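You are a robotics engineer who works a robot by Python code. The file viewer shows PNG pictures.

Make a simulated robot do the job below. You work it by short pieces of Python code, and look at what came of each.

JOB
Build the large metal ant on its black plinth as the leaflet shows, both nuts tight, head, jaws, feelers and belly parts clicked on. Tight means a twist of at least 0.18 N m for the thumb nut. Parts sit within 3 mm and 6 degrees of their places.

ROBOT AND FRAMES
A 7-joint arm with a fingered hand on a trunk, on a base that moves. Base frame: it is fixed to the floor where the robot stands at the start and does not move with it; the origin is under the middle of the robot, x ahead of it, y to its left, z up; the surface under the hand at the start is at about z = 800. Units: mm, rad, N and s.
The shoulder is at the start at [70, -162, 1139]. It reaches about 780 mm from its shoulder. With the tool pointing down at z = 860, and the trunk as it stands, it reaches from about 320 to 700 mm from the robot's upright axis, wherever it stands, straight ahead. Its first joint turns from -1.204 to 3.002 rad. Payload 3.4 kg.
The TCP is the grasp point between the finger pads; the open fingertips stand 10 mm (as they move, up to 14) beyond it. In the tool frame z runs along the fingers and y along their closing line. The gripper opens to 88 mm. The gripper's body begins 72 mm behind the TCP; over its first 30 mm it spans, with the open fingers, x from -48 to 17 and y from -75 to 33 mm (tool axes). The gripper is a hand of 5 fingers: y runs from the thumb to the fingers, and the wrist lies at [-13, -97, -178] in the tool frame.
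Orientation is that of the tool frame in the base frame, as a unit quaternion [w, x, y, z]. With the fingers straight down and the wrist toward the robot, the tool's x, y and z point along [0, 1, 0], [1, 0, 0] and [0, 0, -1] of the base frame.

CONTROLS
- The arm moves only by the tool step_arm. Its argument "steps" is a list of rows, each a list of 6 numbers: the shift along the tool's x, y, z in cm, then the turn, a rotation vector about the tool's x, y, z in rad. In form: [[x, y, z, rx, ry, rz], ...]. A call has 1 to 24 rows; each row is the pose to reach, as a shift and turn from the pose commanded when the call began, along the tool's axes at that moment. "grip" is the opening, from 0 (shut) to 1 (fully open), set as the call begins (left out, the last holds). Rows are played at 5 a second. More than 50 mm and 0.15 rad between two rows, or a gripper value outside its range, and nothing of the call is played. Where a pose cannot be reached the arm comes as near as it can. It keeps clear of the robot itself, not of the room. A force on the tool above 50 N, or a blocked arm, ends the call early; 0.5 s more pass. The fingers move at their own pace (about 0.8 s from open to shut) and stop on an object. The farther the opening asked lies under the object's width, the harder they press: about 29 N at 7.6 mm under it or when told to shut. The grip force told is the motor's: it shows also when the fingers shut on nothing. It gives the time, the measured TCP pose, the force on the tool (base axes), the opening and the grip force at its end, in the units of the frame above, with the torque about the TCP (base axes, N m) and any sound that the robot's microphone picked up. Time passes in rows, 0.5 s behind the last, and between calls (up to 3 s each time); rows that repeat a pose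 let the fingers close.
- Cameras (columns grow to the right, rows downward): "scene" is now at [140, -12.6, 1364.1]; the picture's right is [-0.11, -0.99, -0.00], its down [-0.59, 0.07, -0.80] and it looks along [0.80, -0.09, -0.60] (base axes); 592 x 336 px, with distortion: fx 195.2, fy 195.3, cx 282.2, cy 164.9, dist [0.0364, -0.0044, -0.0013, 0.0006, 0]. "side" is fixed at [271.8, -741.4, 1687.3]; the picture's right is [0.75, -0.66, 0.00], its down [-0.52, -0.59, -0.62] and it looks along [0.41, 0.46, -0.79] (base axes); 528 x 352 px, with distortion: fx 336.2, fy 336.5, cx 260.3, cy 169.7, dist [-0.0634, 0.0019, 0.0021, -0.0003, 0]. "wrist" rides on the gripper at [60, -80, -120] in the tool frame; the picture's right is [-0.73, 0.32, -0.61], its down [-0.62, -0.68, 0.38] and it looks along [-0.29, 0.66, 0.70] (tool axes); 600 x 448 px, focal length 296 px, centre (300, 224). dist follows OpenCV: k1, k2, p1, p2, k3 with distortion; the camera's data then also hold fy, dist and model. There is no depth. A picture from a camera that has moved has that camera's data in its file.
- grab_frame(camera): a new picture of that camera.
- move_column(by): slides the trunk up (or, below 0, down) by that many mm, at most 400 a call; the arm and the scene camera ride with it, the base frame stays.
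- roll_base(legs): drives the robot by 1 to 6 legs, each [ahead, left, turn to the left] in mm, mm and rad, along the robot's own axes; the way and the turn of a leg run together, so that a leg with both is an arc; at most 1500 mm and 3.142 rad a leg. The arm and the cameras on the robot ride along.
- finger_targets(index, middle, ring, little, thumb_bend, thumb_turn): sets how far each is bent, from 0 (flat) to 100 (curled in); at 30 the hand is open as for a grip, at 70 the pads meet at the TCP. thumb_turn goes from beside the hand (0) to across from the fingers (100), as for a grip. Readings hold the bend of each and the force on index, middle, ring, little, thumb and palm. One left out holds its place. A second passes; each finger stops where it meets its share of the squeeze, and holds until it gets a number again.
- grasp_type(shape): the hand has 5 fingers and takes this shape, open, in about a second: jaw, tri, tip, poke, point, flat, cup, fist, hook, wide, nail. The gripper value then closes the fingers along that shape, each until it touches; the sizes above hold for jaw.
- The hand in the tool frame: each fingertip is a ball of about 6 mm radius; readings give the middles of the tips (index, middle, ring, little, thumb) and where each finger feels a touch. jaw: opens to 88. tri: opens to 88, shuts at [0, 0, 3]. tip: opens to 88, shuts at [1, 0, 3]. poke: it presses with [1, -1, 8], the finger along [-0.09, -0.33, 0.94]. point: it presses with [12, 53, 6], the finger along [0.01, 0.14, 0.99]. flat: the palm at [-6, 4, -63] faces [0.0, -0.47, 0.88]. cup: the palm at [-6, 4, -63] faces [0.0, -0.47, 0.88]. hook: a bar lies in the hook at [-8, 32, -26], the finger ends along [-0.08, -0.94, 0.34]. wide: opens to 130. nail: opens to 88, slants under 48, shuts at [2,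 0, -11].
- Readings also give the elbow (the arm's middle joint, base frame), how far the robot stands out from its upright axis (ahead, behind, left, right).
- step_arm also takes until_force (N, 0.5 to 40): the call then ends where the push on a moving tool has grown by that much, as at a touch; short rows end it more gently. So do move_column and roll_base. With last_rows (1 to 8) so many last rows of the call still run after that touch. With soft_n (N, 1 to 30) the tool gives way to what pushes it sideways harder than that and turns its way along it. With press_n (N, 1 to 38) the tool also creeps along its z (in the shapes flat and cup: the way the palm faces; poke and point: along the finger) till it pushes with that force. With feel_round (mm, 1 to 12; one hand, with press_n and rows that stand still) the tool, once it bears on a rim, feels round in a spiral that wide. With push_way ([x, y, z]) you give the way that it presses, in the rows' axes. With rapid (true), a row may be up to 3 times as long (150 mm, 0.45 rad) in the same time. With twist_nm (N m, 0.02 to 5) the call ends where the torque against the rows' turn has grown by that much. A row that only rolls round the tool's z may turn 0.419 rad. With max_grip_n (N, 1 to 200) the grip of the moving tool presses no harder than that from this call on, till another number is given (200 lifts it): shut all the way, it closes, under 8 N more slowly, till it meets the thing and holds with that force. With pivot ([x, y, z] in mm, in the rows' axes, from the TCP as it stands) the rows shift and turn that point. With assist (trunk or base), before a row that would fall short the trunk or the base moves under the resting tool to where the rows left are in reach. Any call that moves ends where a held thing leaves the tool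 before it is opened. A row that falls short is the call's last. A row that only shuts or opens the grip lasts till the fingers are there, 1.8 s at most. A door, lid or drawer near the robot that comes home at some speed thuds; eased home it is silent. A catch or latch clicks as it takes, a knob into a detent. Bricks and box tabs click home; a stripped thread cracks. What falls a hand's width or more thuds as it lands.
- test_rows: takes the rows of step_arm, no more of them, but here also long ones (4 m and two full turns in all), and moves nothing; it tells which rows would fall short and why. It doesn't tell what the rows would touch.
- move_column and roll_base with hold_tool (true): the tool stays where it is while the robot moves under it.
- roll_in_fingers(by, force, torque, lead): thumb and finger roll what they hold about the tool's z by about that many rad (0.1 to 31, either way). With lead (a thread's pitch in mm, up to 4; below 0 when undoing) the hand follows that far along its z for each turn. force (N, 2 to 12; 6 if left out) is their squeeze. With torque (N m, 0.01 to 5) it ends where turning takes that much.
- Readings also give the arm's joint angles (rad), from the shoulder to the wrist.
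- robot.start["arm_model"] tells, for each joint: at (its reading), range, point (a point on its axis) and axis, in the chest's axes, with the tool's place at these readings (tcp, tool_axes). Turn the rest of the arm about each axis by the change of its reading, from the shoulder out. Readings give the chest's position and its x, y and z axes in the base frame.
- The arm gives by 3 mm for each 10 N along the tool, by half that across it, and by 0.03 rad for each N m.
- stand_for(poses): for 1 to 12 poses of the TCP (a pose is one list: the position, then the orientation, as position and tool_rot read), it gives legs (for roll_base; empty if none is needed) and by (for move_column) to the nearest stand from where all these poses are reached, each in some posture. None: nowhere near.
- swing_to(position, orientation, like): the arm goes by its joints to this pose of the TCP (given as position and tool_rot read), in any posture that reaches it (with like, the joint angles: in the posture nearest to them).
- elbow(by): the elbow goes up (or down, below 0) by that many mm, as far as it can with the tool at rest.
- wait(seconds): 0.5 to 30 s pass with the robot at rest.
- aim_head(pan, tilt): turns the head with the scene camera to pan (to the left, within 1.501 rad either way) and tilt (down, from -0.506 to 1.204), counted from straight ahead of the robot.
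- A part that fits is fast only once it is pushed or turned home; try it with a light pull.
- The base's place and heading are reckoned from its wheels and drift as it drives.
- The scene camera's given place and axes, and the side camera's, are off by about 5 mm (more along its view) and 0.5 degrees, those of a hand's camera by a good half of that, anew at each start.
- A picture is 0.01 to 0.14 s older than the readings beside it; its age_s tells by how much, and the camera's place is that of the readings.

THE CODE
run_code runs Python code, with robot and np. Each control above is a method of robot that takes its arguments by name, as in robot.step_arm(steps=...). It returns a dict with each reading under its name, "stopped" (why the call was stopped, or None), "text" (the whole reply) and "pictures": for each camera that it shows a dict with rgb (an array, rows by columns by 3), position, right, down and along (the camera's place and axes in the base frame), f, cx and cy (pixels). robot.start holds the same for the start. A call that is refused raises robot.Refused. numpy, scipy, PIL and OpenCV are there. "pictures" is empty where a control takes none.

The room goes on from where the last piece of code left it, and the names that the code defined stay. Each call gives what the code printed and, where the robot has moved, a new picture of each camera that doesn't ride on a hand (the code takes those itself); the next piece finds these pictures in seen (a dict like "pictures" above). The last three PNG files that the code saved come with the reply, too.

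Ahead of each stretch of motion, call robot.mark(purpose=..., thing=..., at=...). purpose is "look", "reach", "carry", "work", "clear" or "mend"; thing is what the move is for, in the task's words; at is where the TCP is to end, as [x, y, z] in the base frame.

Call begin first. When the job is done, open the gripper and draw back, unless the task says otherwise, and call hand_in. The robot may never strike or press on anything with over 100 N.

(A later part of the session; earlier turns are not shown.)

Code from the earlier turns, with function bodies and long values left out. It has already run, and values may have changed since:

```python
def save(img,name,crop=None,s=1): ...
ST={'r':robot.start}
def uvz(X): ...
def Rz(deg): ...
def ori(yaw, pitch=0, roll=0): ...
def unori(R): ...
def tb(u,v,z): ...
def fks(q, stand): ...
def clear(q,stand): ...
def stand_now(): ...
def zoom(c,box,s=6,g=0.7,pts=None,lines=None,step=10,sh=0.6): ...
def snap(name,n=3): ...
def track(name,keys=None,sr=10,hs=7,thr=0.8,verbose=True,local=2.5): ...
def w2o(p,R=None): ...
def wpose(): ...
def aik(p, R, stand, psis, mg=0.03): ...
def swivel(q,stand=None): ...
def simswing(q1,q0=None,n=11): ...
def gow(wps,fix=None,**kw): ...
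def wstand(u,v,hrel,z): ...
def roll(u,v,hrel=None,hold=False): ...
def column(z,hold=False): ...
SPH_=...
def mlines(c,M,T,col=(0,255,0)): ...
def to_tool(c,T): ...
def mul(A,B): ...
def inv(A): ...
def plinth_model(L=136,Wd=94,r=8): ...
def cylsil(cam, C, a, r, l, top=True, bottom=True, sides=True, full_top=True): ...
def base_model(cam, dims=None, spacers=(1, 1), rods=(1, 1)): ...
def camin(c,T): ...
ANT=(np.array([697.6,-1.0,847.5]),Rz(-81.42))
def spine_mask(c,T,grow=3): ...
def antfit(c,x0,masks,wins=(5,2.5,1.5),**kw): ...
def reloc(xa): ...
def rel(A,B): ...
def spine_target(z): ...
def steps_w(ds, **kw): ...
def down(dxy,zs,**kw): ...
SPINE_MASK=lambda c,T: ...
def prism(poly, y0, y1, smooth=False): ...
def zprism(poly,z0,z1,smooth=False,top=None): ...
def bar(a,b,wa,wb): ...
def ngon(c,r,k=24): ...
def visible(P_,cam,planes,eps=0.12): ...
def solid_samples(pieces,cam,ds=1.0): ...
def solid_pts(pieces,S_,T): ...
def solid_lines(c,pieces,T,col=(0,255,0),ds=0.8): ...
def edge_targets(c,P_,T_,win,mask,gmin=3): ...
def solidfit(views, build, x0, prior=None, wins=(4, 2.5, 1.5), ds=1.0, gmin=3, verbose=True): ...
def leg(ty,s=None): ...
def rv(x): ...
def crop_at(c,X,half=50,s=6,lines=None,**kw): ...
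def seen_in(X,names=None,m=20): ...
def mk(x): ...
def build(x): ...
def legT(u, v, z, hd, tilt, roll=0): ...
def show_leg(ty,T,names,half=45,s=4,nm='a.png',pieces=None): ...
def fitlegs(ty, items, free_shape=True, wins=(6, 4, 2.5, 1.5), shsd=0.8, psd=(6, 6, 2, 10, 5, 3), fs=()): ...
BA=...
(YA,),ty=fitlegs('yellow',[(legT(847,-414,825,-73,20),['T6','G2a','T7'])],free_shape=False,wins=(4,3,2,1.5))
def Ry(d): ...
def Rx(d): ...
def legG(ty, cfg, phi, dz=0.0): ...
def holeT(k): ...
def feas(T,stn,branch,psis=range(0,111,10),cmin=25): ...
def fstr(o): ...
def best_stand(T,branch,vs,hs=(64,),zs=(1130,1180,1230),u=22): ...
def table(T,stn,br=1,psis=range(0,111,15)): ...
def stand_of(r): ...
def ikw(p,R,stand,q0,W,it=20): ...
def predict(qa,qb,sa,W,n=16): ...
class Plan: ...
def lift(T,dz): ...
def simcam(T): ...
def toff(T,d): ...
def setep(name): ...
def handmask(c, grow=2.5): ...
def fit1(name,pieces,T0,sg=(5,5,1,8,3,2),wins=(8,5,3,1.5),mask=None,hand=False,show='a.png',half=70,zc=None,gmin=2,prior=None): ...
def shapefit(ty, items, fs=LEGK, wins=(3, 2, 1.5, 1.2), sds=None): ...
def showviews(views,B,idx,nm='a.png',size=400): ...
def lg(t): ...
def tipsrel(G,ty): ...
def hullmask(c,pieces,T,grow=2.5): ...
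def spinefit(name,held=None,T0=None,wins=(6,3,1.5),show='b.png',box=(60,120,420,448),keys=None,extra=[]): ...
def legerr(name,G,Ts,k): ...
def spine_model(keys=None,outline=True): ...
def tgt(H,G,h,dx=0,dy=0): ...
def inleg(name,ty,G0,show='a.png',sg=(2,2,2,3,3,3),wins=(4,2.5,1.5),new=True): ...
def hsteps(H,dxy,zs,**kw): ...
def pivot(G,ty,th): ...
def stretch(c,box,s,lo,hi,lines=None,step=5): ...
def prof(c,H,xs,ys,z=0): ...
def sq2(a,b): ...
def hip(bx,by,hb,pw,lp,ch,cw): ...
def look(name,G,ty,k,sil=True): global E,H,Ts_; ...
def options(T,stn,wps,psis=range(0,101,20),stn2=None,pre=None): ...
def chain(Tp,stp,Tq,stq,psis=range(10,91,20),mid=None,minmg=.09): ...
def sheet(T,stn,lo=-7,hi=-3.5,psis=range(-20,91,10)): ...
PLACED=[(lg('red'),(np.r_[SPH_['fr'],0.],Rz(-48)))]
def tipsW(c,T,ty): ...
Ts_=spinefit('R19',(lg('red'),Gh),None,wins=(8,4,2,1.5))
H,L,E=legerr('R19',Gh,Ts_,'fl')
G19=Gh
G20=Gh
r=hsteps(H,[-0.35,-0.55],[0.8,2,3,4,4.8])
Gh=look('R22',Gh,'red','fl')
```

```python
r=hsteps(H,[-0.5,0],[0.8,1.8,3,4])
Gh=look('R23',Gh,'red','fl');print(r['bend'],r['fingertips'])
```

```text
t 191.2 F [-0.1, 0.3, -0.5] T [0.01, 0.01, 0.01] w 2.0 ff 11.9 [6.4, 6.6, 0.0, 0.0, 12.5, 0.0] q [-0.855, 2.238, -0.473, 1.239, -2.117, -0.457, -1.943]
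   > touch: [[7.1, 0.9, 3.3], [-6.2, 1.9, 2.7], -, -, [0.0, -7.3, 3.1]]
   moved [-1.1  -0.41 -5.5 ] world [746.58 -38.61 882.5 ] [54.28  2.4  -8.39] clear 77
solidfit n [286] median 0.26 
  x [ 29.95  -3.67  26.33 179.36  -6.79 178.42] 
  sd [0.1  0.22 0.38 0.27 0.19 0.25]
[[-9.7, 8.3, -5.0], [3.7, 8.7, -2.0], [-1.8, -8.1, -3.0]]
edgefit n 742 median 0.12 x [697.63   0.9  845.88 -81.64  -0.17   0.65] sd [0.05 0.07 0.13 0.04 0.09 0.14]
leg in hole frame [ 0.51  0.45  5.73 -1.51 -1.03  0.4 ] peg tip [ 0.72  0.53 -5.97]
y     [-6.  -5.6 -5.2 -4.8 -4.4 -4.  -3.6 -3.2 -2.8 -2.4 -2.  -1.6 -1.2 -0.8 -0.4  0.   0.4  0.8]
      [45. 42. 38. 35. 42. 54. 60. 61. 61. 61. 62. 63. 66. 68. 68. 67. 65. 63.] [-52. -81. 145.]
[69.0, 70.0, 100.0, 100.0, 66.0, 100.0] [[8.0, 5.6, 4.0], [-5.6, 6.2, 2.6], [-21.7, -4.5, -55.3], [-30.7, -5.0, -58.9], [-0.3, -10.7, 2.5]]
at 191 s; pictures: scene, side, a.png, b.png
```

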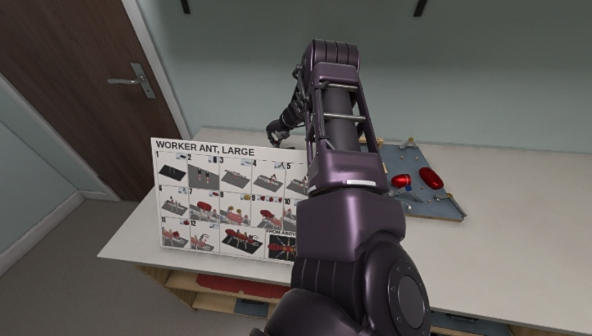

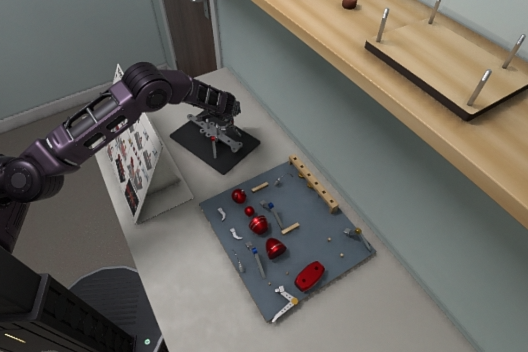

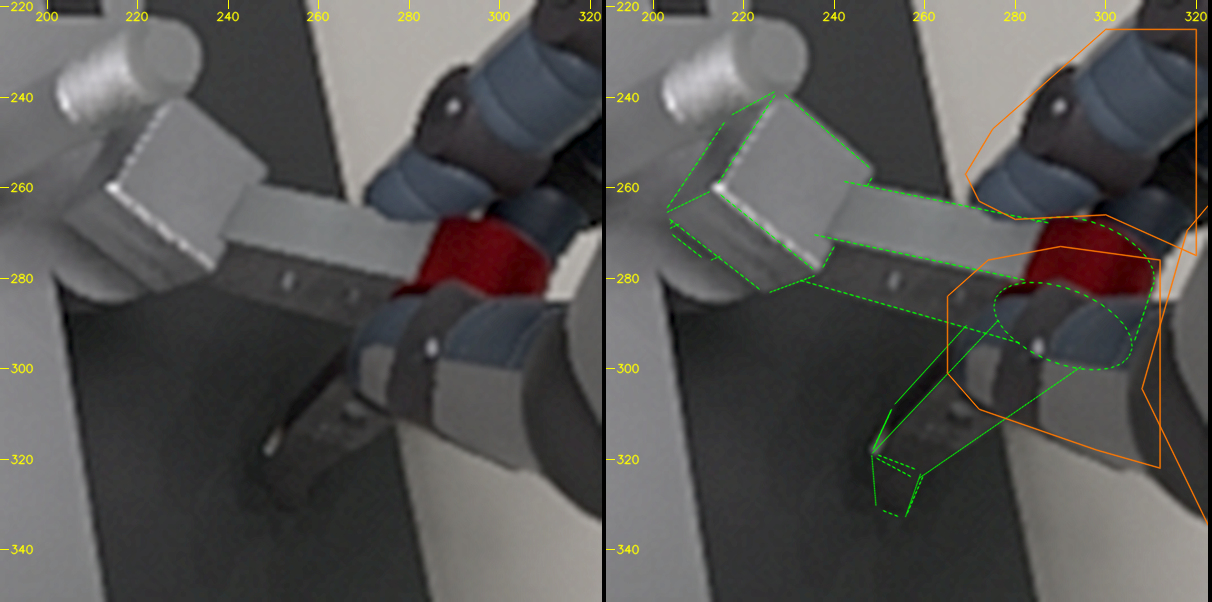

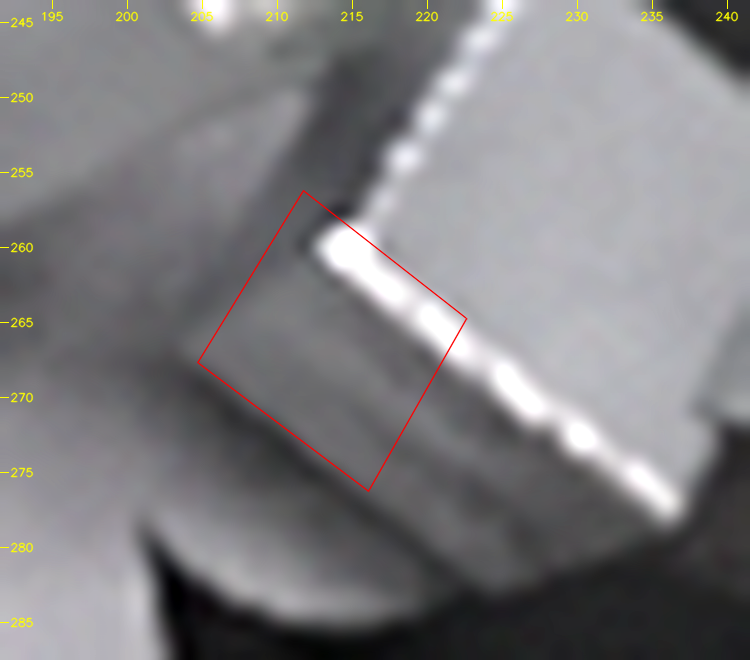

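```python
r=hsteps(H,[-0.2,-0.4],[1.5,3.2,4.8,5.8],until_force=5)
Gh=look('R24',Gh,'red','fl',sil=False)
for ph in (5,12,20):
  Tp=mul(YA,legG('yellow','R',ph,2.5));Tq=mul(holeT('mr'),legG('yellow','R',ph,2.5))
  for z in (1130,1170,1210):
    print(ph,z,'pick',[ (v,sheet(Tp,wstand(25,v,64.7,z),hi=-2)) for v in (-460,-400,-340)])
    print('      place',[(v,sheet(Tq,wstand(25,v,64.7,z),hi=-1)) for v in (120,180,240)])
```

```text
t 192.3 F [0.2, -0.8, 0.2] T [0.0, 0.01, -0.01] w 1.5 ff 12.0 [6.2, 5.5, 0.1, 0.0, 11.9, 0.0] q [-0.869, 2.227, -0.456, 1.237, -2.115, -0.447, -1.955]
   > touch: [[8.5, 1.8, 4.8], [-7.9, 3.0, 2.4], -, -, [0.6, -6.8, 2.8]]
   moved [ 1.09  1.11 -4.7 ] world [747.67 -37.5  877.8 ] [54.39  2.5  -8.36] clear 74
solidfit n [287] median 0.28 
  x [ 29.76  -3.96  26.27 180.71  -6.51 176.02] 
  sd [0.1  0.22 0.37 0.29 0.2  0.26]
[[-9.9, 8.1, -4.8], [5.6, 9.0, -2.7], [-1.7, -8.2, -3.5]]
edgefit n 724 median 0.14 x [698.79   1.5  846.22 -81.83  -0.07   0.59] sd [0.05 0.07 0.12 0.04 0.09 0.14]
leg in hole frame [ 0.27  0.62  0.85 -2.56 -1.34 -1.73] peg tip [  0.53   0.26 -10.84]
5 1130 pick [(-460, 'psi50 0.15 (50,60,70) [-1.59  0.62 -2.85]'), (-400, '--'), (-340, '--')]
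      place [(120, 'psi20 0.35 (0,10,20,30) [-1.35  1.03 -0.69]'), (180, 'psi20 0.40 (-10,0,10,20,30,40) [-1.46  0.98 -0.72]'), (240, 'psi20 0.44 (-20,-10,0,10,20,30,40) [-1.55  0.92 -0.79]')]
5 1170 pick [(-460, 'psi50 0.08 () [-1.54  0.56 -2.92]'), (-400, '--'), (-340, '--')]
      place [(120, 'psi20 0.41 (0,10,20,30,40) [-1.41  1.   -0.62]'), (180, 'psi20 0.46 (-10,0,10,20,30,40) [-1.53  0.95 -0.65]'), (240, 'psi20 0.51 (-20,-10,0,10,20,30,40) [-1.63  0.91 -0.71]')]
5 1210 pick [(-460, '--'), (-400, '--'), (-340, '--')]
      place [(120, 'psi30 0.30 (0,10,20,30,40) [-1.58  1.11 -0.56]'), (180, 'psi20 0.48 (-10,0,10,20,30,40) [-1.59  0.93 -0.59]'), (240, 'psi10 0.56 (-10,0,10,20,30,40,50) [-1.59  0.76 -0.63]')]
12 1130 pick [(-460, 'psi60 0.28 (50,60,70,80,90) [-1.95  0.73 -2.72]'), (-400, 'psi60 0.22 (60,70) [-1.95  0.67 -2.78]'), (-340, 'psi30 0.09 () [-1.41  0.39 -2.9 ]')]
      place [(120, 'psi20 0.29 (0,10,20,30) [-1.23  1.12 -0.87]'), (180, 'psi20 0.35 (-10,0,10,20,30) [-1.33  1.06 -0.91]'), (240, 'psi20 0.40 (-20,-10,0,10,20,30,40) [-1.42  1.01 -0.97]')]
12 1170 pick [(-460, 'psi50 0.25 (40,50,60,70,80) [-1.8   0.61 -2.73]'), (-400, 'psi50 0.23 (40,50,60,70) [-1.82  0.54 -2.77]'), (-340, 'psi40 0.06 () [-1.55  0.41 -2.94]')]
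      place [(120, 'psi20 0.33 (0,10,20,30) [-1.28  1.08 -0.82]'), (180, 'psi10 0.41 (-20,-10,0,10,20,30) [-1.25  0.9  -0.89]'), (240, 'psi10 0.49 (-20,-10,0,10,20,30,40) [-1.35  0.85 -0.93]')]
12 1210 pick [(-460, '--'), (-400, '--'), (-340, '--')]
      place [(120, 'psi30 0.21 (10,20,30) [-1.45  1.18 -0.75]'), (180, 'psi20 0.39 (0,10,20,30,40) [-1.43  1.01 -0.8 ]'), (240, 'psi10 0.49 (-10,0,10,20,30,40) [-1.4   0.84 -0.87]')]
20 1130 pick [(-460, 'psi60 0.38 (50,60,70,80,90) [-2.15  0.8  -2.62]'), (-400, 'psi60 0.36 (50,60,70,80,90) [-2.18  0.74 -2.64]'), (-340, 'psi60 0.27 (60,70,80) [-2.16  0.66 -2.73]')]
      place [(120, 'psi10 0.28 (0,10,20) [-0.98  1.13 -1.12]'), (180, 'psi10 0.35 (-10,0,10,20) [-1.08  1.07 -1.15]'), (240, 'psi10 0.40 (-20,-10,0,10,20,30) [-1.17  1.01 -1.2 ]')]
20 1170 pick [(-460, 'psi50 0.28 (40,50,60,70,80,90) [-2.03  0.68 -2.59]'), (-400, 'psi50 0.39 (40,50,60,70,80,90) [-2.09  0.62 -2.58]'), (-340, 'psi50 0.34 (40,50,60,70,80) [-2.08  0.54 -2.66]')]
      place [(120, 'psi20 0.21 (0,10,20) [-1.16  1.2  -1.02]'), (180, 'psi10 0.36 (-10,0,10,20,30) [-1.12  1.03 -1.1 ]'), (240, 'psi10 0.43 (-20,-10,0,10,20,30) [-1.21  0.98 -1.14]')]
20 1210 pick [(-460, '--'), (-400, 'psi30 0.14 (30,40,50,60,70,80,90) [-1.73  0.46 -2.63]'), (-340, 'psi20 0.15 (20,30,40,50,60,70) [-1.54  0.33 -2.71]')]
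      place [(120, 'psi30 0.06 () [-1.33  1.28 -0.96]'), (180, 'psi20 0.24 (10,20,30) [-1.3   1.12 -1.01]'), (240, 'psi10 0.35 (0,10,20,30) [-1.24  0.96 -1.1 ]')]
at 192 s; pictures: scene, side, a.png
```

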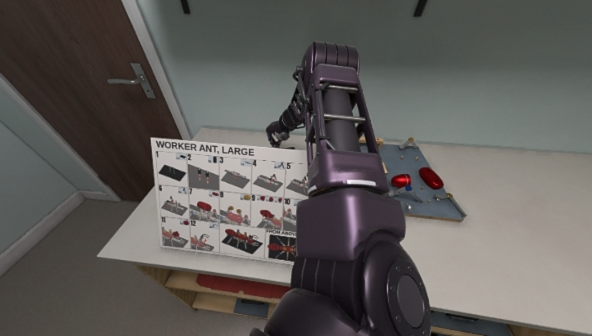

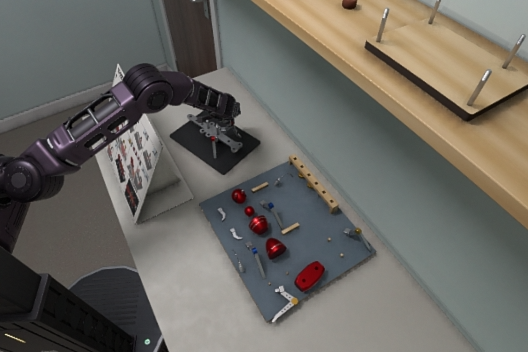

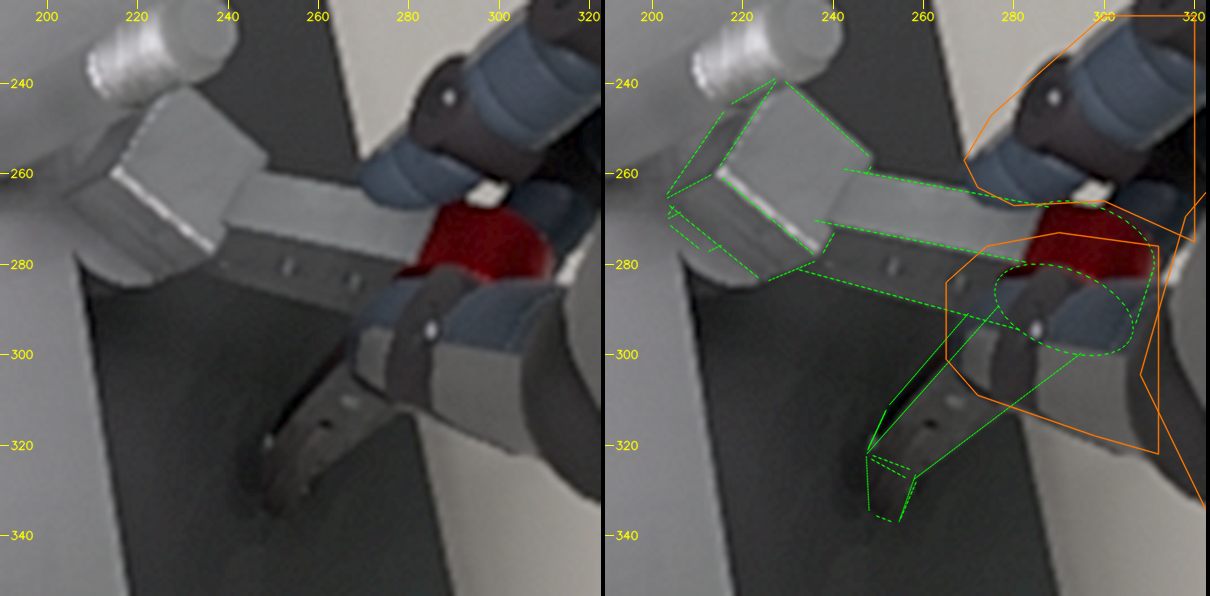

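```python
PLACED.append((lg('red'),(np.r_[SPH_['fl'],0.],Rz(48))));SPI=(np.array([-.3,-.4,0]),Rz(-.3))
ph=13;Tp=mul(YA,legG('yellow','R',ph,2.5));Tq=mul(holeT('mr'),legG('yellow','R',ph,2.5));Tpre=toff(Tp,[-8,0,-55]);print(uvz(Tpre[0]),unori(Tpre[1]))
stn=wstand(24,-430,64.7,1160);p,R=wpose()
for ps,q in aik(*w2o(*Tpre),stn,(35,45,55,65)):
    if q[4]+q[6]<-3.5 and q[0]<2:
        print(ps,q);P=Plan(q,stn).go([Tp]).go([lift(Tp,50),(tb(760,-420,965),ori(-25,0,-15)),(tb(670,-440,975),ori(-75,0,-13))])
        P.stand(200,u=24).go([lift(Tq,30),Tq])
```

```text
[ 849.04 -417.66  916.6 ] [ 10.24  -1.13 -32.23]
55 [ 1.83  1.31 -2.44  0.84 -1.94  0.74 -2.64]
go       ok clr 340 mg 0.12 |q6| 0.54 [ 1.52  1.23 -2.42  0.65 -1.71  0.54 -2.68] psi 40 clr 340 [ 856. -439.  866.] [ 10.  -1. -32.]
go       FAIL clr 312 mg 0.02 |q6| 0.55 [ 2.06  1.38 -2.55  1.13 -1.78  1.39 -1.25] psi 63 clr 312 [ 736. -416.  894.] [-68.  -6.  -5.]
stand    ok clr  47 mg 0.02 |q6| 1.39 [ 2.06  1.38 -2.55  1.13 -1.78  1.39 -1.25] psi 63 clr 47 [736. 214. 894.] [-68.  -6.  -5.]
go       FAIL clr  20 mg 0.02 |q6| 1.39 [ 1.83  1.52 -2.55  1.22 -1.75  1.39 -1.07] psi 53 clr 20 [671. 113. 815.] [-82.  -2. -14.]
65 [ 1.62  1.35 -2.08  0.84 -2.07  0.81 -2.69]
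go       ok clr 345 mg 0.29 |q6| 0.61 [ 1.38  1.27 -2.1   0.65 -1.87  0.61 -2.71] psi 51 clr 346 [ 856. -439.  866.] [ 10.  -1. -32.]
go       FAIL clr 312 mg 0.02 |q6| 0.61 [ 2.06  1.38 -2.55  1.13 -1.78  1.39 -1.25] psi 63 clr 312 [ 736. -416.  894.] [-68.  -6.  -5.]
stand    ok clr  47 mg 0.02 |q6| 1.39 [ 2.06  1.38 -2.55  1.13 -1.78  1.39 -1.25] psi 63 clr 47 [736. 214. 894.] [-68.  -6.  -5.]
go       FAIL clr  20 mg 0.02 |q6| 1.39 [ 1.83  1.52 -2.55  1.22 -1.75  1.39 -1.07] psi 53 clr 20 [671. 113. 815.] [-82.  -2. -14.]
at 192 s; pictures: none, as the robot has not moved
```

```python
q65=[q for ps,q in aik(*w2o(*Tpre),stn,(62,)) if q[4]+q[6]<-3.5 and q[0]<2][0];print(q65)
P0=Plan(q65,stn).go([Tp])
for mid in ((tb(720,-420,975),ori(-15,0,-15)),(tb(660,-450,975),ori(-30,0,-10)),(tb(680,-480,985),ori(-50,10,-10))):
    P=P0.copy().go([lift(Tp,60),mid]);P.elbow(15);P.stand(200,u=24);P.go([lift(Tq,75),lift(Tq,30),Tq]);print()
```

```text
[ 1.69  1.34 -2.2   0.84 -2.03  0.79 -2.67]
go       ok clr 345 mg 0.30 |q6| 0.58 [ 1.43  1.26 -2.21  0.65 -1.82  0.58 -2.7 ] psi 47 clr 345 [ 856. -439.  866.] [ 10.  -1. -32.]
go       ok clr 291 mg 0.10 |q6| 0.59 [ 0.71  1.78 -0.93  1.64 -2.13  1.31 -1.95] psi 75 clr 291 [ 720. -420.  975.] [-15.   0. -15.]
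elb+131  ok clr 291 mg 0.16 |q6| 0.54 [-0.4   2.33 -0.7   1.64 -1.65  0.54 -1.65] psi 15 clr 291 [ 720. -420.  975.] [-15.   0. -15.]
stand    ok clr 113 mg 0.24 |q6| 0.54 [-0.4   2.33 -0.7   1.64 -1.65  0.54 -1.65] psi 15 clr 116 [720. 210. 975.] [-15.   0. -15.]
go       ok clr  67 mg 0.21 |q6| 0.55 [-0.63  2.16 -0.68  1.6  -1.21  0.9  -0.95] psi 9 clr 67 [629. 110. 877.] [-82.  -0. -13.]

go       ok clr 295 mg 0.10 |q6| 0.59 [ 0.62  1.98 -0.99  1.91 -2.03  1.31 -1.51] psi 63 clr 295 [ 660. -450.  975.] [-30.  -0. -10.]
elb+109  ok clr 295 mg 0.16 |q6| 0.62 [-0.25  2.39 -0.83  1.91 -1.77  0.62 -1.23] psi 15 clr 295 [ 660. -450.  975.] [-30.  -0. -10.]
stand    ok clr  75 mg 0.17 |q6| 0.62 [-0.25  2.39 -0.83  1.91 -1.77  0.62 -1.23] psi 15 clr 78 [660. 180. 975.] [-30.  -0. -10.]
go       ok clr  67 mg 0.17 |q6| 0.62 [-0.57  2.12 -0.68  1.6  -1.28  0.96 -0.93] psi 13 clr 67 [629. 110. 877.] [-82.  -0. -13.]

go       ok clr 305 mg 0.10 |q6| 0.59 [ 0.07  2.08 -0.73  1.8  -1.93  1.31 -1.12] psi 44 clr 305 [ 680. -480.  985.] [-50.  10. -10.]
elb+50   ok clr 305 mg 0.14 |q6| 0.90 [-0.34  2.36 -0.75  1.8  -1.7   0.9  -1.  ] psi 15 clr 305 [ 680. -480.  985.] [-50.  10. -10.]
stand    ok clr  84 mg 0.21 |q6| 0.90 [-0.34  2.36 -0.75  1.8  -1.7   0.9  -1.  ] psi 15 clr 87 [680. 150. 985.] [-50.  10. -10.]
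go       ok clr  66 mg 0.21 |q6| 0.90 [-0.47  2.06 -0.67  1.6  -1.37  1.05 -0.9 ] psi 20 clr 66 [629. 110. 877.] [-82.  -0. -13.]
at 192 s; pictures: none, as the robot has not moved
```

```python
p,R=wpose();robot.mark(purpose='clear',thing='second red-knee leg',at=[float(a) for a in w2o(p+[0,0,45])])
r=gow([(p+[0,0,1.0],R,1),(p+tb(0,-3,40),R,20)],grip=0.5,fix=0)
column(1162)
c=snap('R25');Ts_=spinefit('R25',None,None,wins=(6,3,1.5),show=None);print(rel(ANT,Ts_))
save(zoom(c,(0,100,400,448),3,lines=mlines(c,spine_model(),Ts_)+sum([solid_lines(c,a,mul(Ts_,b),(255,255,0)) for a,b in PLACED],[]),step=20),'a.png')
stn=wstand(24,-430,64.7,1162);q65=[q for ps,q in aik(*w2o(*Tpre),stn,(62,)) if q[4]+q[6]<-3.5 and q[0]<2][0];print(q65);simswing(q65)
```

```text
t 194.5 F [0.3, 0.5, 1.0] T [-0.01, 0.01, 0.0] w 44.0 ff 0.0 [0.0, 0.0, 0.0, 0.1, 0.1, 0.0] q [-0.757, 2.3, -0.581, 1.274, -2.142, -0.506, -1.878]
   world [746.3  -39.52 918.8 ] [54.28  2.51 -8.35] err [-0.81  0.94  1.  ] psi 4 clear 96
t 195.6 F [0.3, 0.1, -0.4] T [0.0, 0.04, 0.02] w 44.0 ff 0.1 [0.0, 0.1, 0.0, 0.0, 0.0, 0.0] q [-0.761, 2.302, -0.583, 1.274, -2.136, -0.508, -1.881]
   world [746.02 -41.22 950.1 ] [54.39  2.39 -8.39] chest 1160.9
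edgefit n 762 median 0.13 x [698.04   0.82 846.14 -81.84  -0.17   1.1 ] sd [0.05 0.07 0.17 0.04 0.11 0.23]
[-1.73  0.71 -1.36 -0.42 -0.17  1.1 ]
[ 1.67  1.34 -2.18  0.84 -2.03  0.79 -2.67]
  0.0 [737.  88. 953.] [54.  2. -9.] clear 121 lowest 970
  0.1 [ 795.    9. 1001.] [ 44.   9. -17.] clear 142 lowest 1020
  0.2 [ 827.  -74. 1020.] [ 34.  13. -22.] clear 154 lowest 1040
  0.3 [ 839. -147. 1010.] [ 25.  15. -24.] clear 155 lowest 1030
  0.4 [ 838. -197.  978.] [ 17.  15. -24.] clear 148 lowest 997
  0.5 [ 832. -219.  935.] [ 11.  12. -24.] clear 136 lowest 954
  0.6 [ 825. -214.  893.] [  8.   9. -24.] clear 118 lowest 911
  0.7 [ 822. -186.  864.] [  6.   5. -25.] clear 93 lowest 881
  0.8 [ 825. -145.  855.] [  7.   2. -26.] clear 68 lowest 871
  0.9 [833. -99. 872.] [  8.  -0. -29.] clear 48 lowest 887
  1.0 [844. -57. 915.] [ 10.  -1. -32.] clear 42 lowest 929
at 196 s; pictures: scene, side, a.png
```

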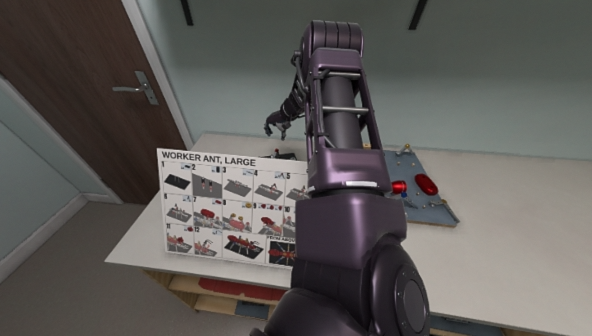

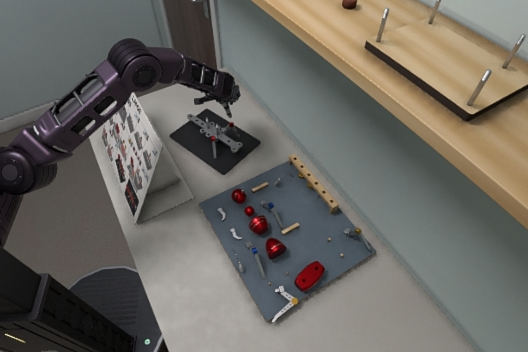

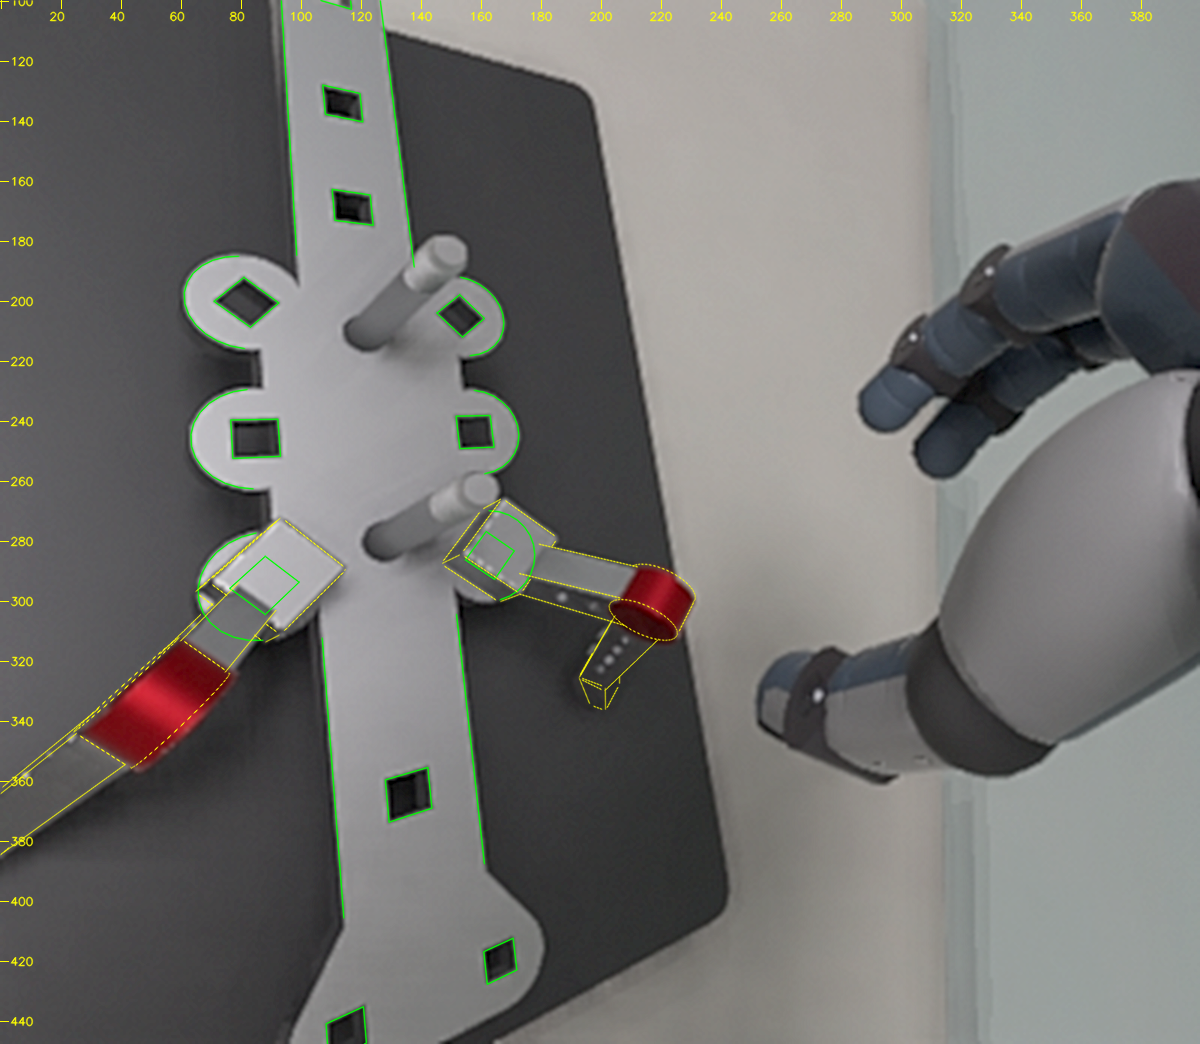

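```python
def swingcheck(q1,q0,st,n=15):
    o=[]
    for t in np.linspace(0,1,n):
        q=q0+(np.array(q1)-q0)*t;oo,T,R,_=fks(q,st);o.append(np.r_[uvz(T),clear(q,st)])
    o=np.array(o);return 'swing zmin %.0f umax %.0f clr %.0f dq %.1f'%(o[:,2].min(),o[:,0].max(),o[:,3].min(),np.abs(q1-q0).max())
q0=np.array(ST['r']['joint angles'])
for v,z in ((-430,1161),(-400,1161),(-470,1161),(-430,1130)):
  stn=wstand(24,v,64.7,z)
  for Tm in ((tb(800,-380,950),ori(15,0,-28)),Tpre):
    for ps,q in aik(*w2o(*Tm),stn,(20,35,50,65,80,95),mg=.1):
        if q[4]+q[6]<-3.5 and q[0]<2:
            P=Plan(q,stn).go([Tpre,Tp],quiet=True);o=P.o.copy();qq=P.q;P.go([lift(Tp,60),(tb(680,-480,985),ori(-50,10,-10))],quiet=True)
            print(v,z,uvz(Tm[0])[0].round(),ps,q,swingcheck(q,q0,stn),'| pick',o[:,0].all(),qq,'mg %.2f'%o[:,2].min(),'| carry',P.o[:,0].all(),round(swivel(P.q)))
```

```text
-430 1161 800.0 20 [-0.69  2.16 -0.4   1.28 -1.75  0.42 -2.19] swing zmin 950 umax 801 clr 278 dq 0.9 | pick False [-1.13  2.   -0.14  0.85 -1.64  0.37 -2.31] mg 0.02 | carry True 17
-430 1161 800.0 35 [-0.59  2.02 -0.27  1.28 -1.88  0.58 -2.27] swing zmin 950 umax 804 clr 278 dq 1.1 | pick False [-1.13  2.   -0.14  0.85 -1.64  0.37 -2.31] mg 0.02 | carry True 17
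-430 1161 800.0 50 [-0.52  1.88 -0.11  1.28 -2.    0.74 -2.37] swing zmin 950 umax 807 clr 278 dq 1.2 | pick False [-1.13  2.   -0.14  0.85 -1.64  0.37 -2.31] mg 0.02 | carry True 17
-430 1161 800.0 65 [-0.52  1.74  0.1   1.28 -2.13  0.89 -2.48] swing zmin 949 umax 808 clr 278 dq 1.4 | pick False [-1.13  1.9   0.1   0.85 -1.82  0.49 -2.38] mg 0.02 | carry True 33
-430 1161 800.0 80 [ 1.83  1.53 -2.03  1.28 -2.26  1.02 -2.6 ] swing zmin 899 umax 822 clr 278 dq 2.6 | pick True [ 1.4   1.26 -2.15  0.64 -1.84  0.59 -2.71] mg 0.30 | carry True 44
-430 1161 800.0 95 [ 0.21  1.44 -0.19  1.28 -2.4   1.14 -2.73] swing zmin 950 umax 829 clr 278 dq 1.7 | pick True [ 0.73  1.24 -0.81  0.64 -2.38  0.8  -2.9 ] mg 0.10 | carry True 44
-430 1161 849.0 65 [ 1.61  1.35 -2.07  0.84 -2.07  0.81 -2.69] swing zmin 865 umax 844 clr 278 dq 2.4 | pick True [ 1.37  1.27 -2.09  0.64 -1.87  0.6  -2.71] mg 0.29 | carry True 44
-430 1161 849.0 80 [ 1.15  1.37 -1.38  0.84 -2.25  0.9  -2.77] swing zmin 907 umax 862 clr 278 dq 1.9 | pick True [ 1.02  1.29 -1.41  0.64 -2.14  0.72 -2.8 ] mg 0.21 | carry True 44
-430 1161 849.0 95 [ 0.77  1.32 -0.76  0.84 -2.43  0.99 -2.87] swing zmin 916 umax 878 clr 278 dq 1.5 | pick True [ 0.73  1.24 -0.8   0.64 -2.39  0.8  -2.9 ] mg 0.10 | carry True 44
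-400 1161 800.0 20 [-0.59  2.13 -0.51  1.3  -1.8   0.38 -2.18] swing zmin 950 umax 801 clr 253 dq 0.9 | pick False [-1.13  1.83  0.15  0.83 -1.84  0.47 -2.45] mg 0.02 | carry True 40
-400 1161 800.0 35 [-0.46  2.   -0.41  1.3  -1.9   0.54 -2.28] swing zmin 950 umax 805 clr 253 dq 1.1 | pick False [-1.13  1.83  0.15  0.83 -1.84  0.47 -2.45] mg 0.02 | carry True 40
-400 1161 800.0 50 [-0.3   1.86 -0.34  1.3  -2.01  0.7  -2.4 ] swing zmin 950 umax 810 clr 253 dq 1.2 | pick False [-1.13  1.83  0.15  0.83 -1.84  0.47 -2.45] mg 0.02 | carry True 40
-400 1161 800.0 65 [-0.08  1.72 -0.34  1.3  -2.13  0.85 -2.51] swing zmin 950 umax 817 clr 253 dq 1.4 | pick True [ 0.65  1.31 -0.84  0.67 -2.28  0.75 -2.9 ] mg 0.10 | carry True 47
-400 1161 800.0 80 [ 1.2   1.61 -1.4   1.3  -2.25  0.99 -2.64] swing zmin 943 umax 828 clr 253 dq 2.0 | pick True [ 1.02  1.35 -1.5   0.67 -2.06  0.65 -2.81] mg 0.20 | carry True 47
-400 1161 800.0 95 [-0.33  1.43  0.35  1.3  -2.38  1.12 -2.77] swing zmin 947 umax 817 clr 253 dq 1.6 | pick False [-1.13  1.83  0.15  0.83 -1.85  0.47 -2.45] mg 0.02 | carry True 40
-400 1161 849.0 20 [-1.04  2.   -0.14  0.87 -1.46  0.43 -2.6 ] swing zmin 917 umax 851 clr 253 dq 0.9 | pick False [-1.13  1.83  0.16  0.83 -1.85  0.47 -2.45] mg 0.02 | carry True 40
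-400 1161 849.0 35 [-1.03  1.9   0.1   0.87 -1.69  0.55 -2.6 ] swing zmin 917 umax 852 clr 253 dq 1.1 | pick False [-1.13  1.83  0.16  0.83 -1.85  0.47 -2.45] mg 0.02 | carry True 40
-400 1161 849.0 65 [ 1.66  1.42 -2.12  0.87 -2.07  0.78 -2.71] swing zmin 875 umax 844 clr 253 dq 2.4 | pick True [ 1.4   1.32 -2.17  0.67 -1.83  0.55 -2.74] mg 0.27 | carry True 47
-400 1161 849.0 80 [ 0.97  1.43 -1.19  0.87 -2.24  0.88 -2.8 ] swing zmin 916 umax 867 clr 253 dq 1.7 | pick True [ 0.86  1.34 -1.23  0.67 -2.15  0.69 -2.84] mg 0.16 | carry True 47
-470 1161 800.0 20 [-0.81  2.21 -0.27  1.22 -1.67  0.47 -2.22] swing zmin 950 umax 802 clr 304 dq 1.0 | pick False [-1.13  2.08 -0.16  0.86 -1.65  0.41 -2.23] mg 0.02 | carry False 25
-470 1161 800.0 35 [-0.77  2.07 -0.08  1.22 -1.83  0.63 -2.28] swing zmin 950 umax 804 clr 302 dq 1.1 | pick False [-1.13  2.08 -0.16  0.86 -1.65  0.41 -2.23] mg 0.02 | carry False 25
-470 1161 800.0 50 [-0.78  1.93  0.15  1.22 -1.97  0.78 -2.36] swing zmin 946 umax 804 clr 297 dq 1.3 | pick False [-1.13  1.97  0.1   0.86 -1.84  0.53 -2.3 ] mg 0.02 | carry False 24
-470 1161 800.0 65 [-0.93  1.8   0.52  1.22 -2.12  0.92 -2.45] swing zmin 930 umax 800 clr 282 dq 1.4 | pick False [-1.13  2.08 -0.15  0.86 -1.65  0.41 -2.23] mg 0.02 | carry False 25
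-470 1161 800.0 80 [ 1.62  1.43 -1.82  1.22 -2.26  1.06 -2.56] swing zmin 893 umax 824 clr 304 dq 2.4 | pick True [ 1.28  1.18 -1.87  0.56 -1.96  0.68 -2.74] mg 0.26 | carry False 67
-470 1161 800.0 95 [ 0.79  1.39 -0.78  1.22 -2.41  1.17 -2.69] swing zmin 942 umax 836 clr 304 dq 1.7 | pick True [ 0.87  1.15 -0.87  0.56 -2.46  0.84 -2.9 ] mg 0.10 | carry True 41
-470 1161 849.0 50 [ 1.76  1.19 -2.45  0.76 -1.85  0.74 -2.62] swing zmin 809 umax 844 clr 314 dq 2.5 | pick True [ 1.47  1.13 -2.39  0.56 -1.65  0.58 -2.7 ] mg 0.11 | carry False 67
-470 1161 849.0 65 [ 1.55  1.25 -2.02  0.76 -2.05  0.84 -2.67] swing zmin 849 umax 844 clr 314 dq 2.3 | pick True [ 1.33  1.17 -2.01  0.56 -1.88  0.66 -2.72] mg 0.26 | carry False 67
-470 1161 849.0 80 [ 1.27  1.26 -1.5   0.76 -2.25  0.93 -2.75] swing zmin 887 umax 860 clr 314 dq 2.0 | pick True [ 1.13  1.19 -1.51  0.56 -2.14  0.74 -2.79] mg 0.22 | carry False 67
-470 1161 849.0 95 [ 1.    1.23 -1.    0.76 -2.43  1.   -2.84] swing zmin 910 umax 876 clr 314 dq 1.8 | pick True [ 0.92  1.16 -1.    0.56 -2.39  0.82 -2.87] mg 0.13 | carry True 41
-430 1130 800.0 20 [-0.6   2.2  -0.47  1.29 -1.62  0.43 -2.32] swing zmin 922 umax 805 clr 281 dq 0.9 | pick False [-1.13  1.92  0.14  0.82 -1.7   0.51 -2.54] mg 0.02 | carry True 44
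-430 1130 800.0 35 [-0.49  2.07 -0.34  1.29 -1.78  0.6  -2.36] swing zmin 922 umax 808 clr 281 dq 1.1 | pick False [-1.13  1.92  0.14  0.82 -1.7   0.51 -2.54] mg 0.02 | carry True 44
-430 1130 800.0 50 [-0.4   1.93 -0.2   1.29 -1.92  0.76 -2.44] swing zmin 922 umax 811 clr 281 dq 1.3 | pick False [-1.13  1.92  0.14  0.82 -1.7   0.51 -2.54] mg 0.02 | carry True 44
-430 1130 800.0 65 [-0.34  1.79 -0.04  1.29 -2.06  0.91 -2.53] swing zmin 922 umax 814 clr 281 dq 1.4 | pick False [-1.13  1.92  0.14  0.82 -1.7   0.51 -2.54] mg 0.02 | carry True 44
-430 1130 800.0 80 [-0.47  1.64  0.31  1.29 -2.2   1.06 -2.64] swing zmin 919 umax 812 clr 280 dq 1.6 | pick False [-1.13  1.92  0.14  0.82 -1.7   0.51 -2.54] mg 0.02 | carry True 44
-430 1130 800.0 95 [ 0.3   1.49 -0.25  1.29 -2.35  1.19 -2.76] swing zmin 922 umax 832 clr 281 dq 1.7 | pick True [ 0.75  1.31 -0.81  0.74 -2.37  0.88 -2.9 ] mg 0.10 | carry True 44
-430 1130 849.0 20 [-0.97  2.07 -0.18  0.88 -1.38  0.5  -2.64] swing zmin 917 umax 853 clr 281 dq 1.0 | pick False [-1.13  1.92  0.14  0.82 -1.7   0.51 -2.54] mg 0.02 | carry True 44
-430 1130 849.0 35 [-0.96  1.97  0.05  0.88 -1.63  0.62 -2.63] swing zmin 917 umax 854 clr 281 dq 1.1 | pick False [-1.13  1.92  0.14  0.82 -1.7   0.51 -2.54] mg 0.02 | carry True 44
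-430 1130 849.0 50 [-1.02  1.87  0.35  0.88 -1.83  0.73 -2.66] swing zmin 917 umax 854 clr 279 dq 1.2 | pick False [-1.13  1.92  0.14  0.82 -1.7   0.51 -2.54] mg 0.02 | carry True 44
-430 1130 849.0 65 [ 1.91  1.36 -2.34  0.88 -2.03  0.85 -2.72] swing zmin 832 umax 844 clr 281 dq 2.7 | pick True [ 1.66  1.3  -2.37  0.74 -1.86  0.65 -2.7 ] mg 0.20 | carry True 44
-430 1130 849.0 80 [ 1.41  1.4  -1.61  0.88 -2.21  0.95 -2.8 ] swing zmin 889 umax 857 clr 281 dq 2.2 | pick True [ 1.26  1.35 -1.67  0.74 -2.1   0.76 -2.78] mg 0.21 | carry True 44
-430 1130 849.0 95 [ 0.89  1.36 -0.86  0.88 -2.39  1.04 -2.89] swing zmin 916 umax 876 clr 281 dq 1.7 | pick True [ 0.79  1.32 -0.89  0.74 -2.34  0.87 -2.89] mg 0.11 | carry True 44
at 196 s; pictures: none, as the robot has not moved
```

```python
robot.mark(purpose='reach',thing='yellow-knee leg',at=[float(a) for a in w2o(Tp[0])])
r=roll(24,-412)
c=snap('Y1');track('Y1',sr=12)
Tm=(tb(805,-385,955),ori(13,0,-29))
qm=[q for ps,q in aik(*w2o(*Tm),stand_now(),(78,)) if q[4]+q[6]<-3.5 and q[0]<2][0];print(qm);simswing(qm);Plan(qm).go([Tpre,Tp])
save(zoom(c,(0,0,600,448),2,lines=solid_lines(c,lg('blue'),BA),step=50),'a.png')
```

```text
t 198.3 F [-1.0, -0.9, -0.7] T [0.01, -0.04, 0.04] w 44.0 ff 0.0 [0.0, 0.1, 0.0, 0.1, 0.0, 0.0] q [-0.761, 2.302, -0.585, 1.274, -2.136, -0.508, -1.881]
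stand uv [  21.21 -412.23 1162.3 ] hrel 63.58400449057498 elbow [399.4, -477.5, 1286.7]
   world [ 684.78 -392.37  951.6 ] [ 745.72 -258.41  951.6 ] [54.03  2.53 -8.35] stand [  26.47 -409.9    64.26 1162.3 ]
track Y1 12 of 13 ep [0.69 4.65] 0.83 rms 1.14 ['rack_h3', 'rack_h4', 'pinN', 'st1a', 'st1b', 'st1c', 'bA1', 'bA2', 'st2a', 'st2b', 'st2c', 'rack_h6']
[-0.44  1.61  0.21  1.28 -2.25  1.02 -2.59]
  0.0 [ 741. -271.  954.] [53.  2. -9.] clear 268 lowest 971
  0.1 [ 758. -274.  951.] [ 51.   5. -13.] clear 270 lowest 969
  0.2 [ 774. -278.  950.] [ 48.   7. -17.] clear 272 lowest 968
  0.3 [ 788. -285.  950.] [ 44.   8. -20.] clear 275 lowest 969
  0.4 [ 800. -295.  952.] [ 40.   9. -23.] clear 278 lowest 971
  0.5 [ 809. -307.  954.] [ 36.   9. -25.] clear 282 lowest 973
  0.6 [ 815. -322.  957.] [ 32.   9. -27.] clear 286 lowest 975
  0.7 [ 817. -339.  958.] [ 27.   8. -28.] clear 291 lowest 975
  0.8 [ 816. -357.  958.] [ 22.   6. -29.] clear 296 lowest 975
  0.9 [ 810. -377.  957.] [ 17.   4. -29.] clear 302 lowest 974
  1.0 [ 800. -397.  955.] [ 12.  -0. -29.] clear 308 lowest 970
go       FAIL clr 310 mg 0.02 |q6| 0.44 [-1.13  1.87  0.11  0.85 -1.83  0.47 -2.41] psi 31 clr 350 [ 858. -458.  900.] [  8.   2. -33.]
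at 198 s; pictures: scene, side, a.png
```

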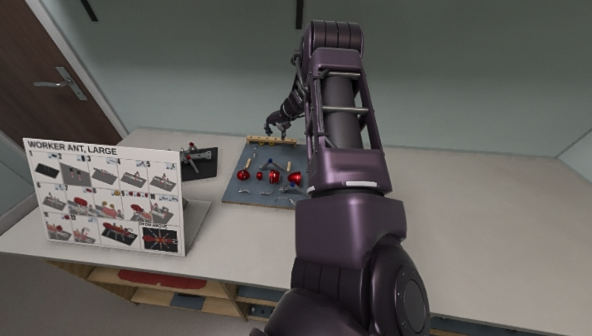

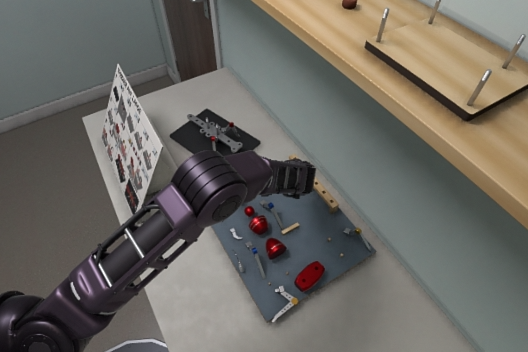

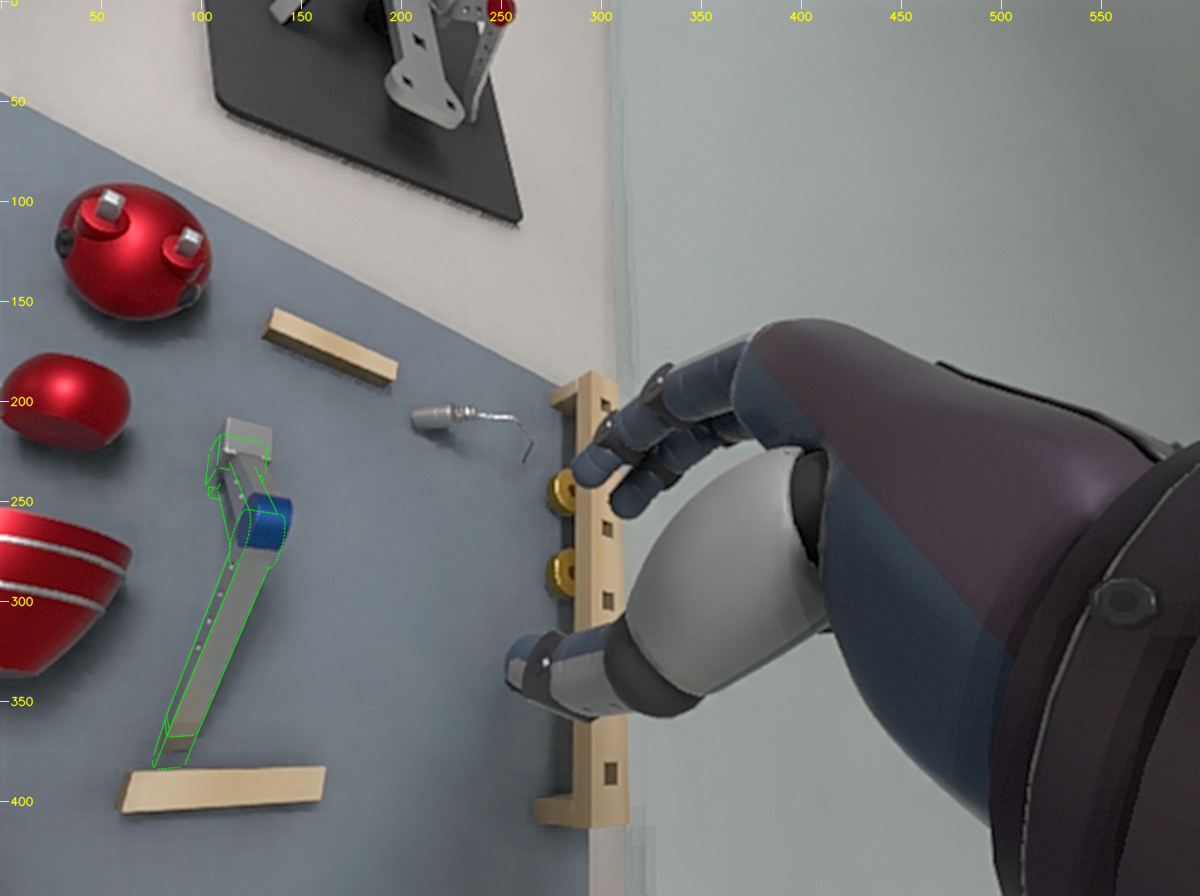

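```python
setep('Y1');q0=np.array(ST['r']['joint angles']);stn=stand_now()
for Tm in (toff(Tp,[-8,0,-75]),toff(Tp,[-8,0,-60]),Tpre):
    for ps,q in aik(*w2o(*Tm),stn,(70,75,80,85,90),mg=.1):
        if q[4]+q[6]<-3.5 and q[0]<2:
            P=Plan(q,stn).go([Tp],quiet=True);o=P.o.copy();qq=P.q;P.go([lift(Tp,60),(tb(680,-460,985),ori(-50,10,-10))],quiet=True)
            print(uvz(Tm[0]).round(),ps,q,swingcheck(q,q0,stn),'| pick',o[:,0].all(),qq,'mg %.2f'%o[:,2].min(),'| carry',P.o[:,0].all(),round(swivel(P.q)))
```

```text
ep [0.67 4.66] 0.83
[ 846. -408.  934.] 70 [ 1.67  1.4  -2.04  0.92 -2.13  0.88 -2.69] swing zmin 881 umax 843 clr 268 dq 2.4 | pick True [ 1.38  1.3  -2.1   0.68 -1.89  0.59 -2.7 ] mg 0.31 | carry True 43
[ 846. -408.  934.] 75 [ 1.47  1.41 -1.76  0.92 -2.19  0.91 -2.72] swing zmin 902 umax 850 clr 268 dq 2.2 | pick True [ 1.23  1.31 -1.83  0.68 -1.99  0.64 -2.73] mg 0.28 | carry True 43
[ 846. -408.  934.] 80 [ 1.25  1.41 -1.47  0.92 -2.25  0.94 -2.75] swing zmin 917 umax 858 clr 268 dq 2.0 | pick True [ 1.06  1.32 -1.53  0.68 -2.1   0.68 -2.76] mg 0.24 | carry True 43
[ 846. -408.  934.] 85 [ 1.04  1.4  -1.18  0.92 -2.31  0.98 -2.79] swing zmin 928 umax 865 clr 268 dq 1.8 | pick True [ 0.89  1.31 -1.23  0.68 -2.2   0.73 -2.81] mg 0.19 | carry True 43
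[ 846. -408.  934.] 90 [ 0.87  1.38 -0.93  0.92 -2.36  1.01 -2.82] swing zmin 933 umax 871 clr 268 dq 1.6 | pick True [ 0.75  1.29 -0.97  0.68 -2.29  0.77 -2.85] mg 0.15 | carry True 43
[ 848. -415.  921.] 70 [ 1.51  1.4  -1.89  0.88 -2.14  0.84 -2.7 ] swing zmin 886 umax 847 clr 268 dq 2.3 | pick True [ 1.3   1.31 -1.95  0.68 -1.95  0.62 -2.71] mg 0.29 | carry True 43
[ 848. -415.  921.] 75 [ 1.32  1.4  -1.62  0.88 -2.2   0.88 -2.73] swing zmin 901 umax 855 clr 268 dq 2.1 | pick True [ 1.14  1.32 -1.67  0.68 -2.05  0.66 -2.75] mg 0.26 | carry True 43
[ 848. -415.  921.] 80 [ 1.12  1.4  -1.34  0.88 -2.25  0.91 -2.77] swing zmin 914 umax 863 clr 268 dq 1.9 | pick True [ 0.98  1.32 -1.39  0.68 -2.15  0.7  -2.78] mg 0.22 | carry True 43
[ 848. -415.  921.] 85 [ 0.94  1.39 -1.08  0.88 -2.31  0.94 -2.8 ] swing zmin 920 umax 869 clr 268 dq 1.7 | pick True [ 0.83  1.3  -1.11  0.68 -2.24  0.74 -2.83] mg 0.18 | carry True 43
[ 848. -415.  921.] 90 [ 0.79  1.37 -0.86  0.88 -2.37  0.97 -2.83] swing zmin 921 umax 874 clr 268 dq 1.5 | pick True [ 0.71  1.28 -0.88  0.68 -2.33  0.78 -2.87] mg 0.13 | carry True 43
[ 849. -418.  917.] 70 [ 1.46  1.39 -1.85  0.87 -2.14  0.83 -2.71] swing zmin 886 umax 849 clr 268 dq 2.2 | pick True [ 1.27  1.31 -1.89  0.68 -1.97  0.63 -2.72] mg 0.28 | carry True 43
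[ 849. -418.  917.] 75 [ 1.27  1.4  -1.58  0.87 -2.2   0.87 -2.74] swing zmin 901 umax 857 clr 268 dq 2.0 | pick True [ 1.11  1.32 -1.62  0.68 -2.07  0.67 -2.75] mg 0.25 | carry True 43
[ 849. -418.  917.] 80 [ 1.08  1.39 -1.31  0.87 -2.25  0.9  -2.77] swing zmin 911 umax 864 clr 268 dq 1.8 | pick True [ 0.95  1.32 -1.34  0.68 -2.16  0.71 -2.79] mg 0.21 | carry True 43
[ 849. -418.  917.] 85 [ 0.9   1.38 -1.06  0.87 -2.31  0.93 -2.8 ] swing zmin 916 umax 870 clr 268 dq 1.7 | pick True [ 0.81  1.3  -1.08  0.68 -2.25  0.75 -2.83] mg 0.17 | carry True 43
[ 849. -418.  917.] 90 [ 0.77  1.36 -0.84  0.87 -2.37  0.96 -2.84] swing zmin 916 umax 875 clr 268 dq 1.5 | pick True [ 0.7   1.28 -0.86  0.68 -2.33  0.78 -2.87] mg 0.13 | carry True 43
at 198 s; pictures: none, as the robot has not moved
```

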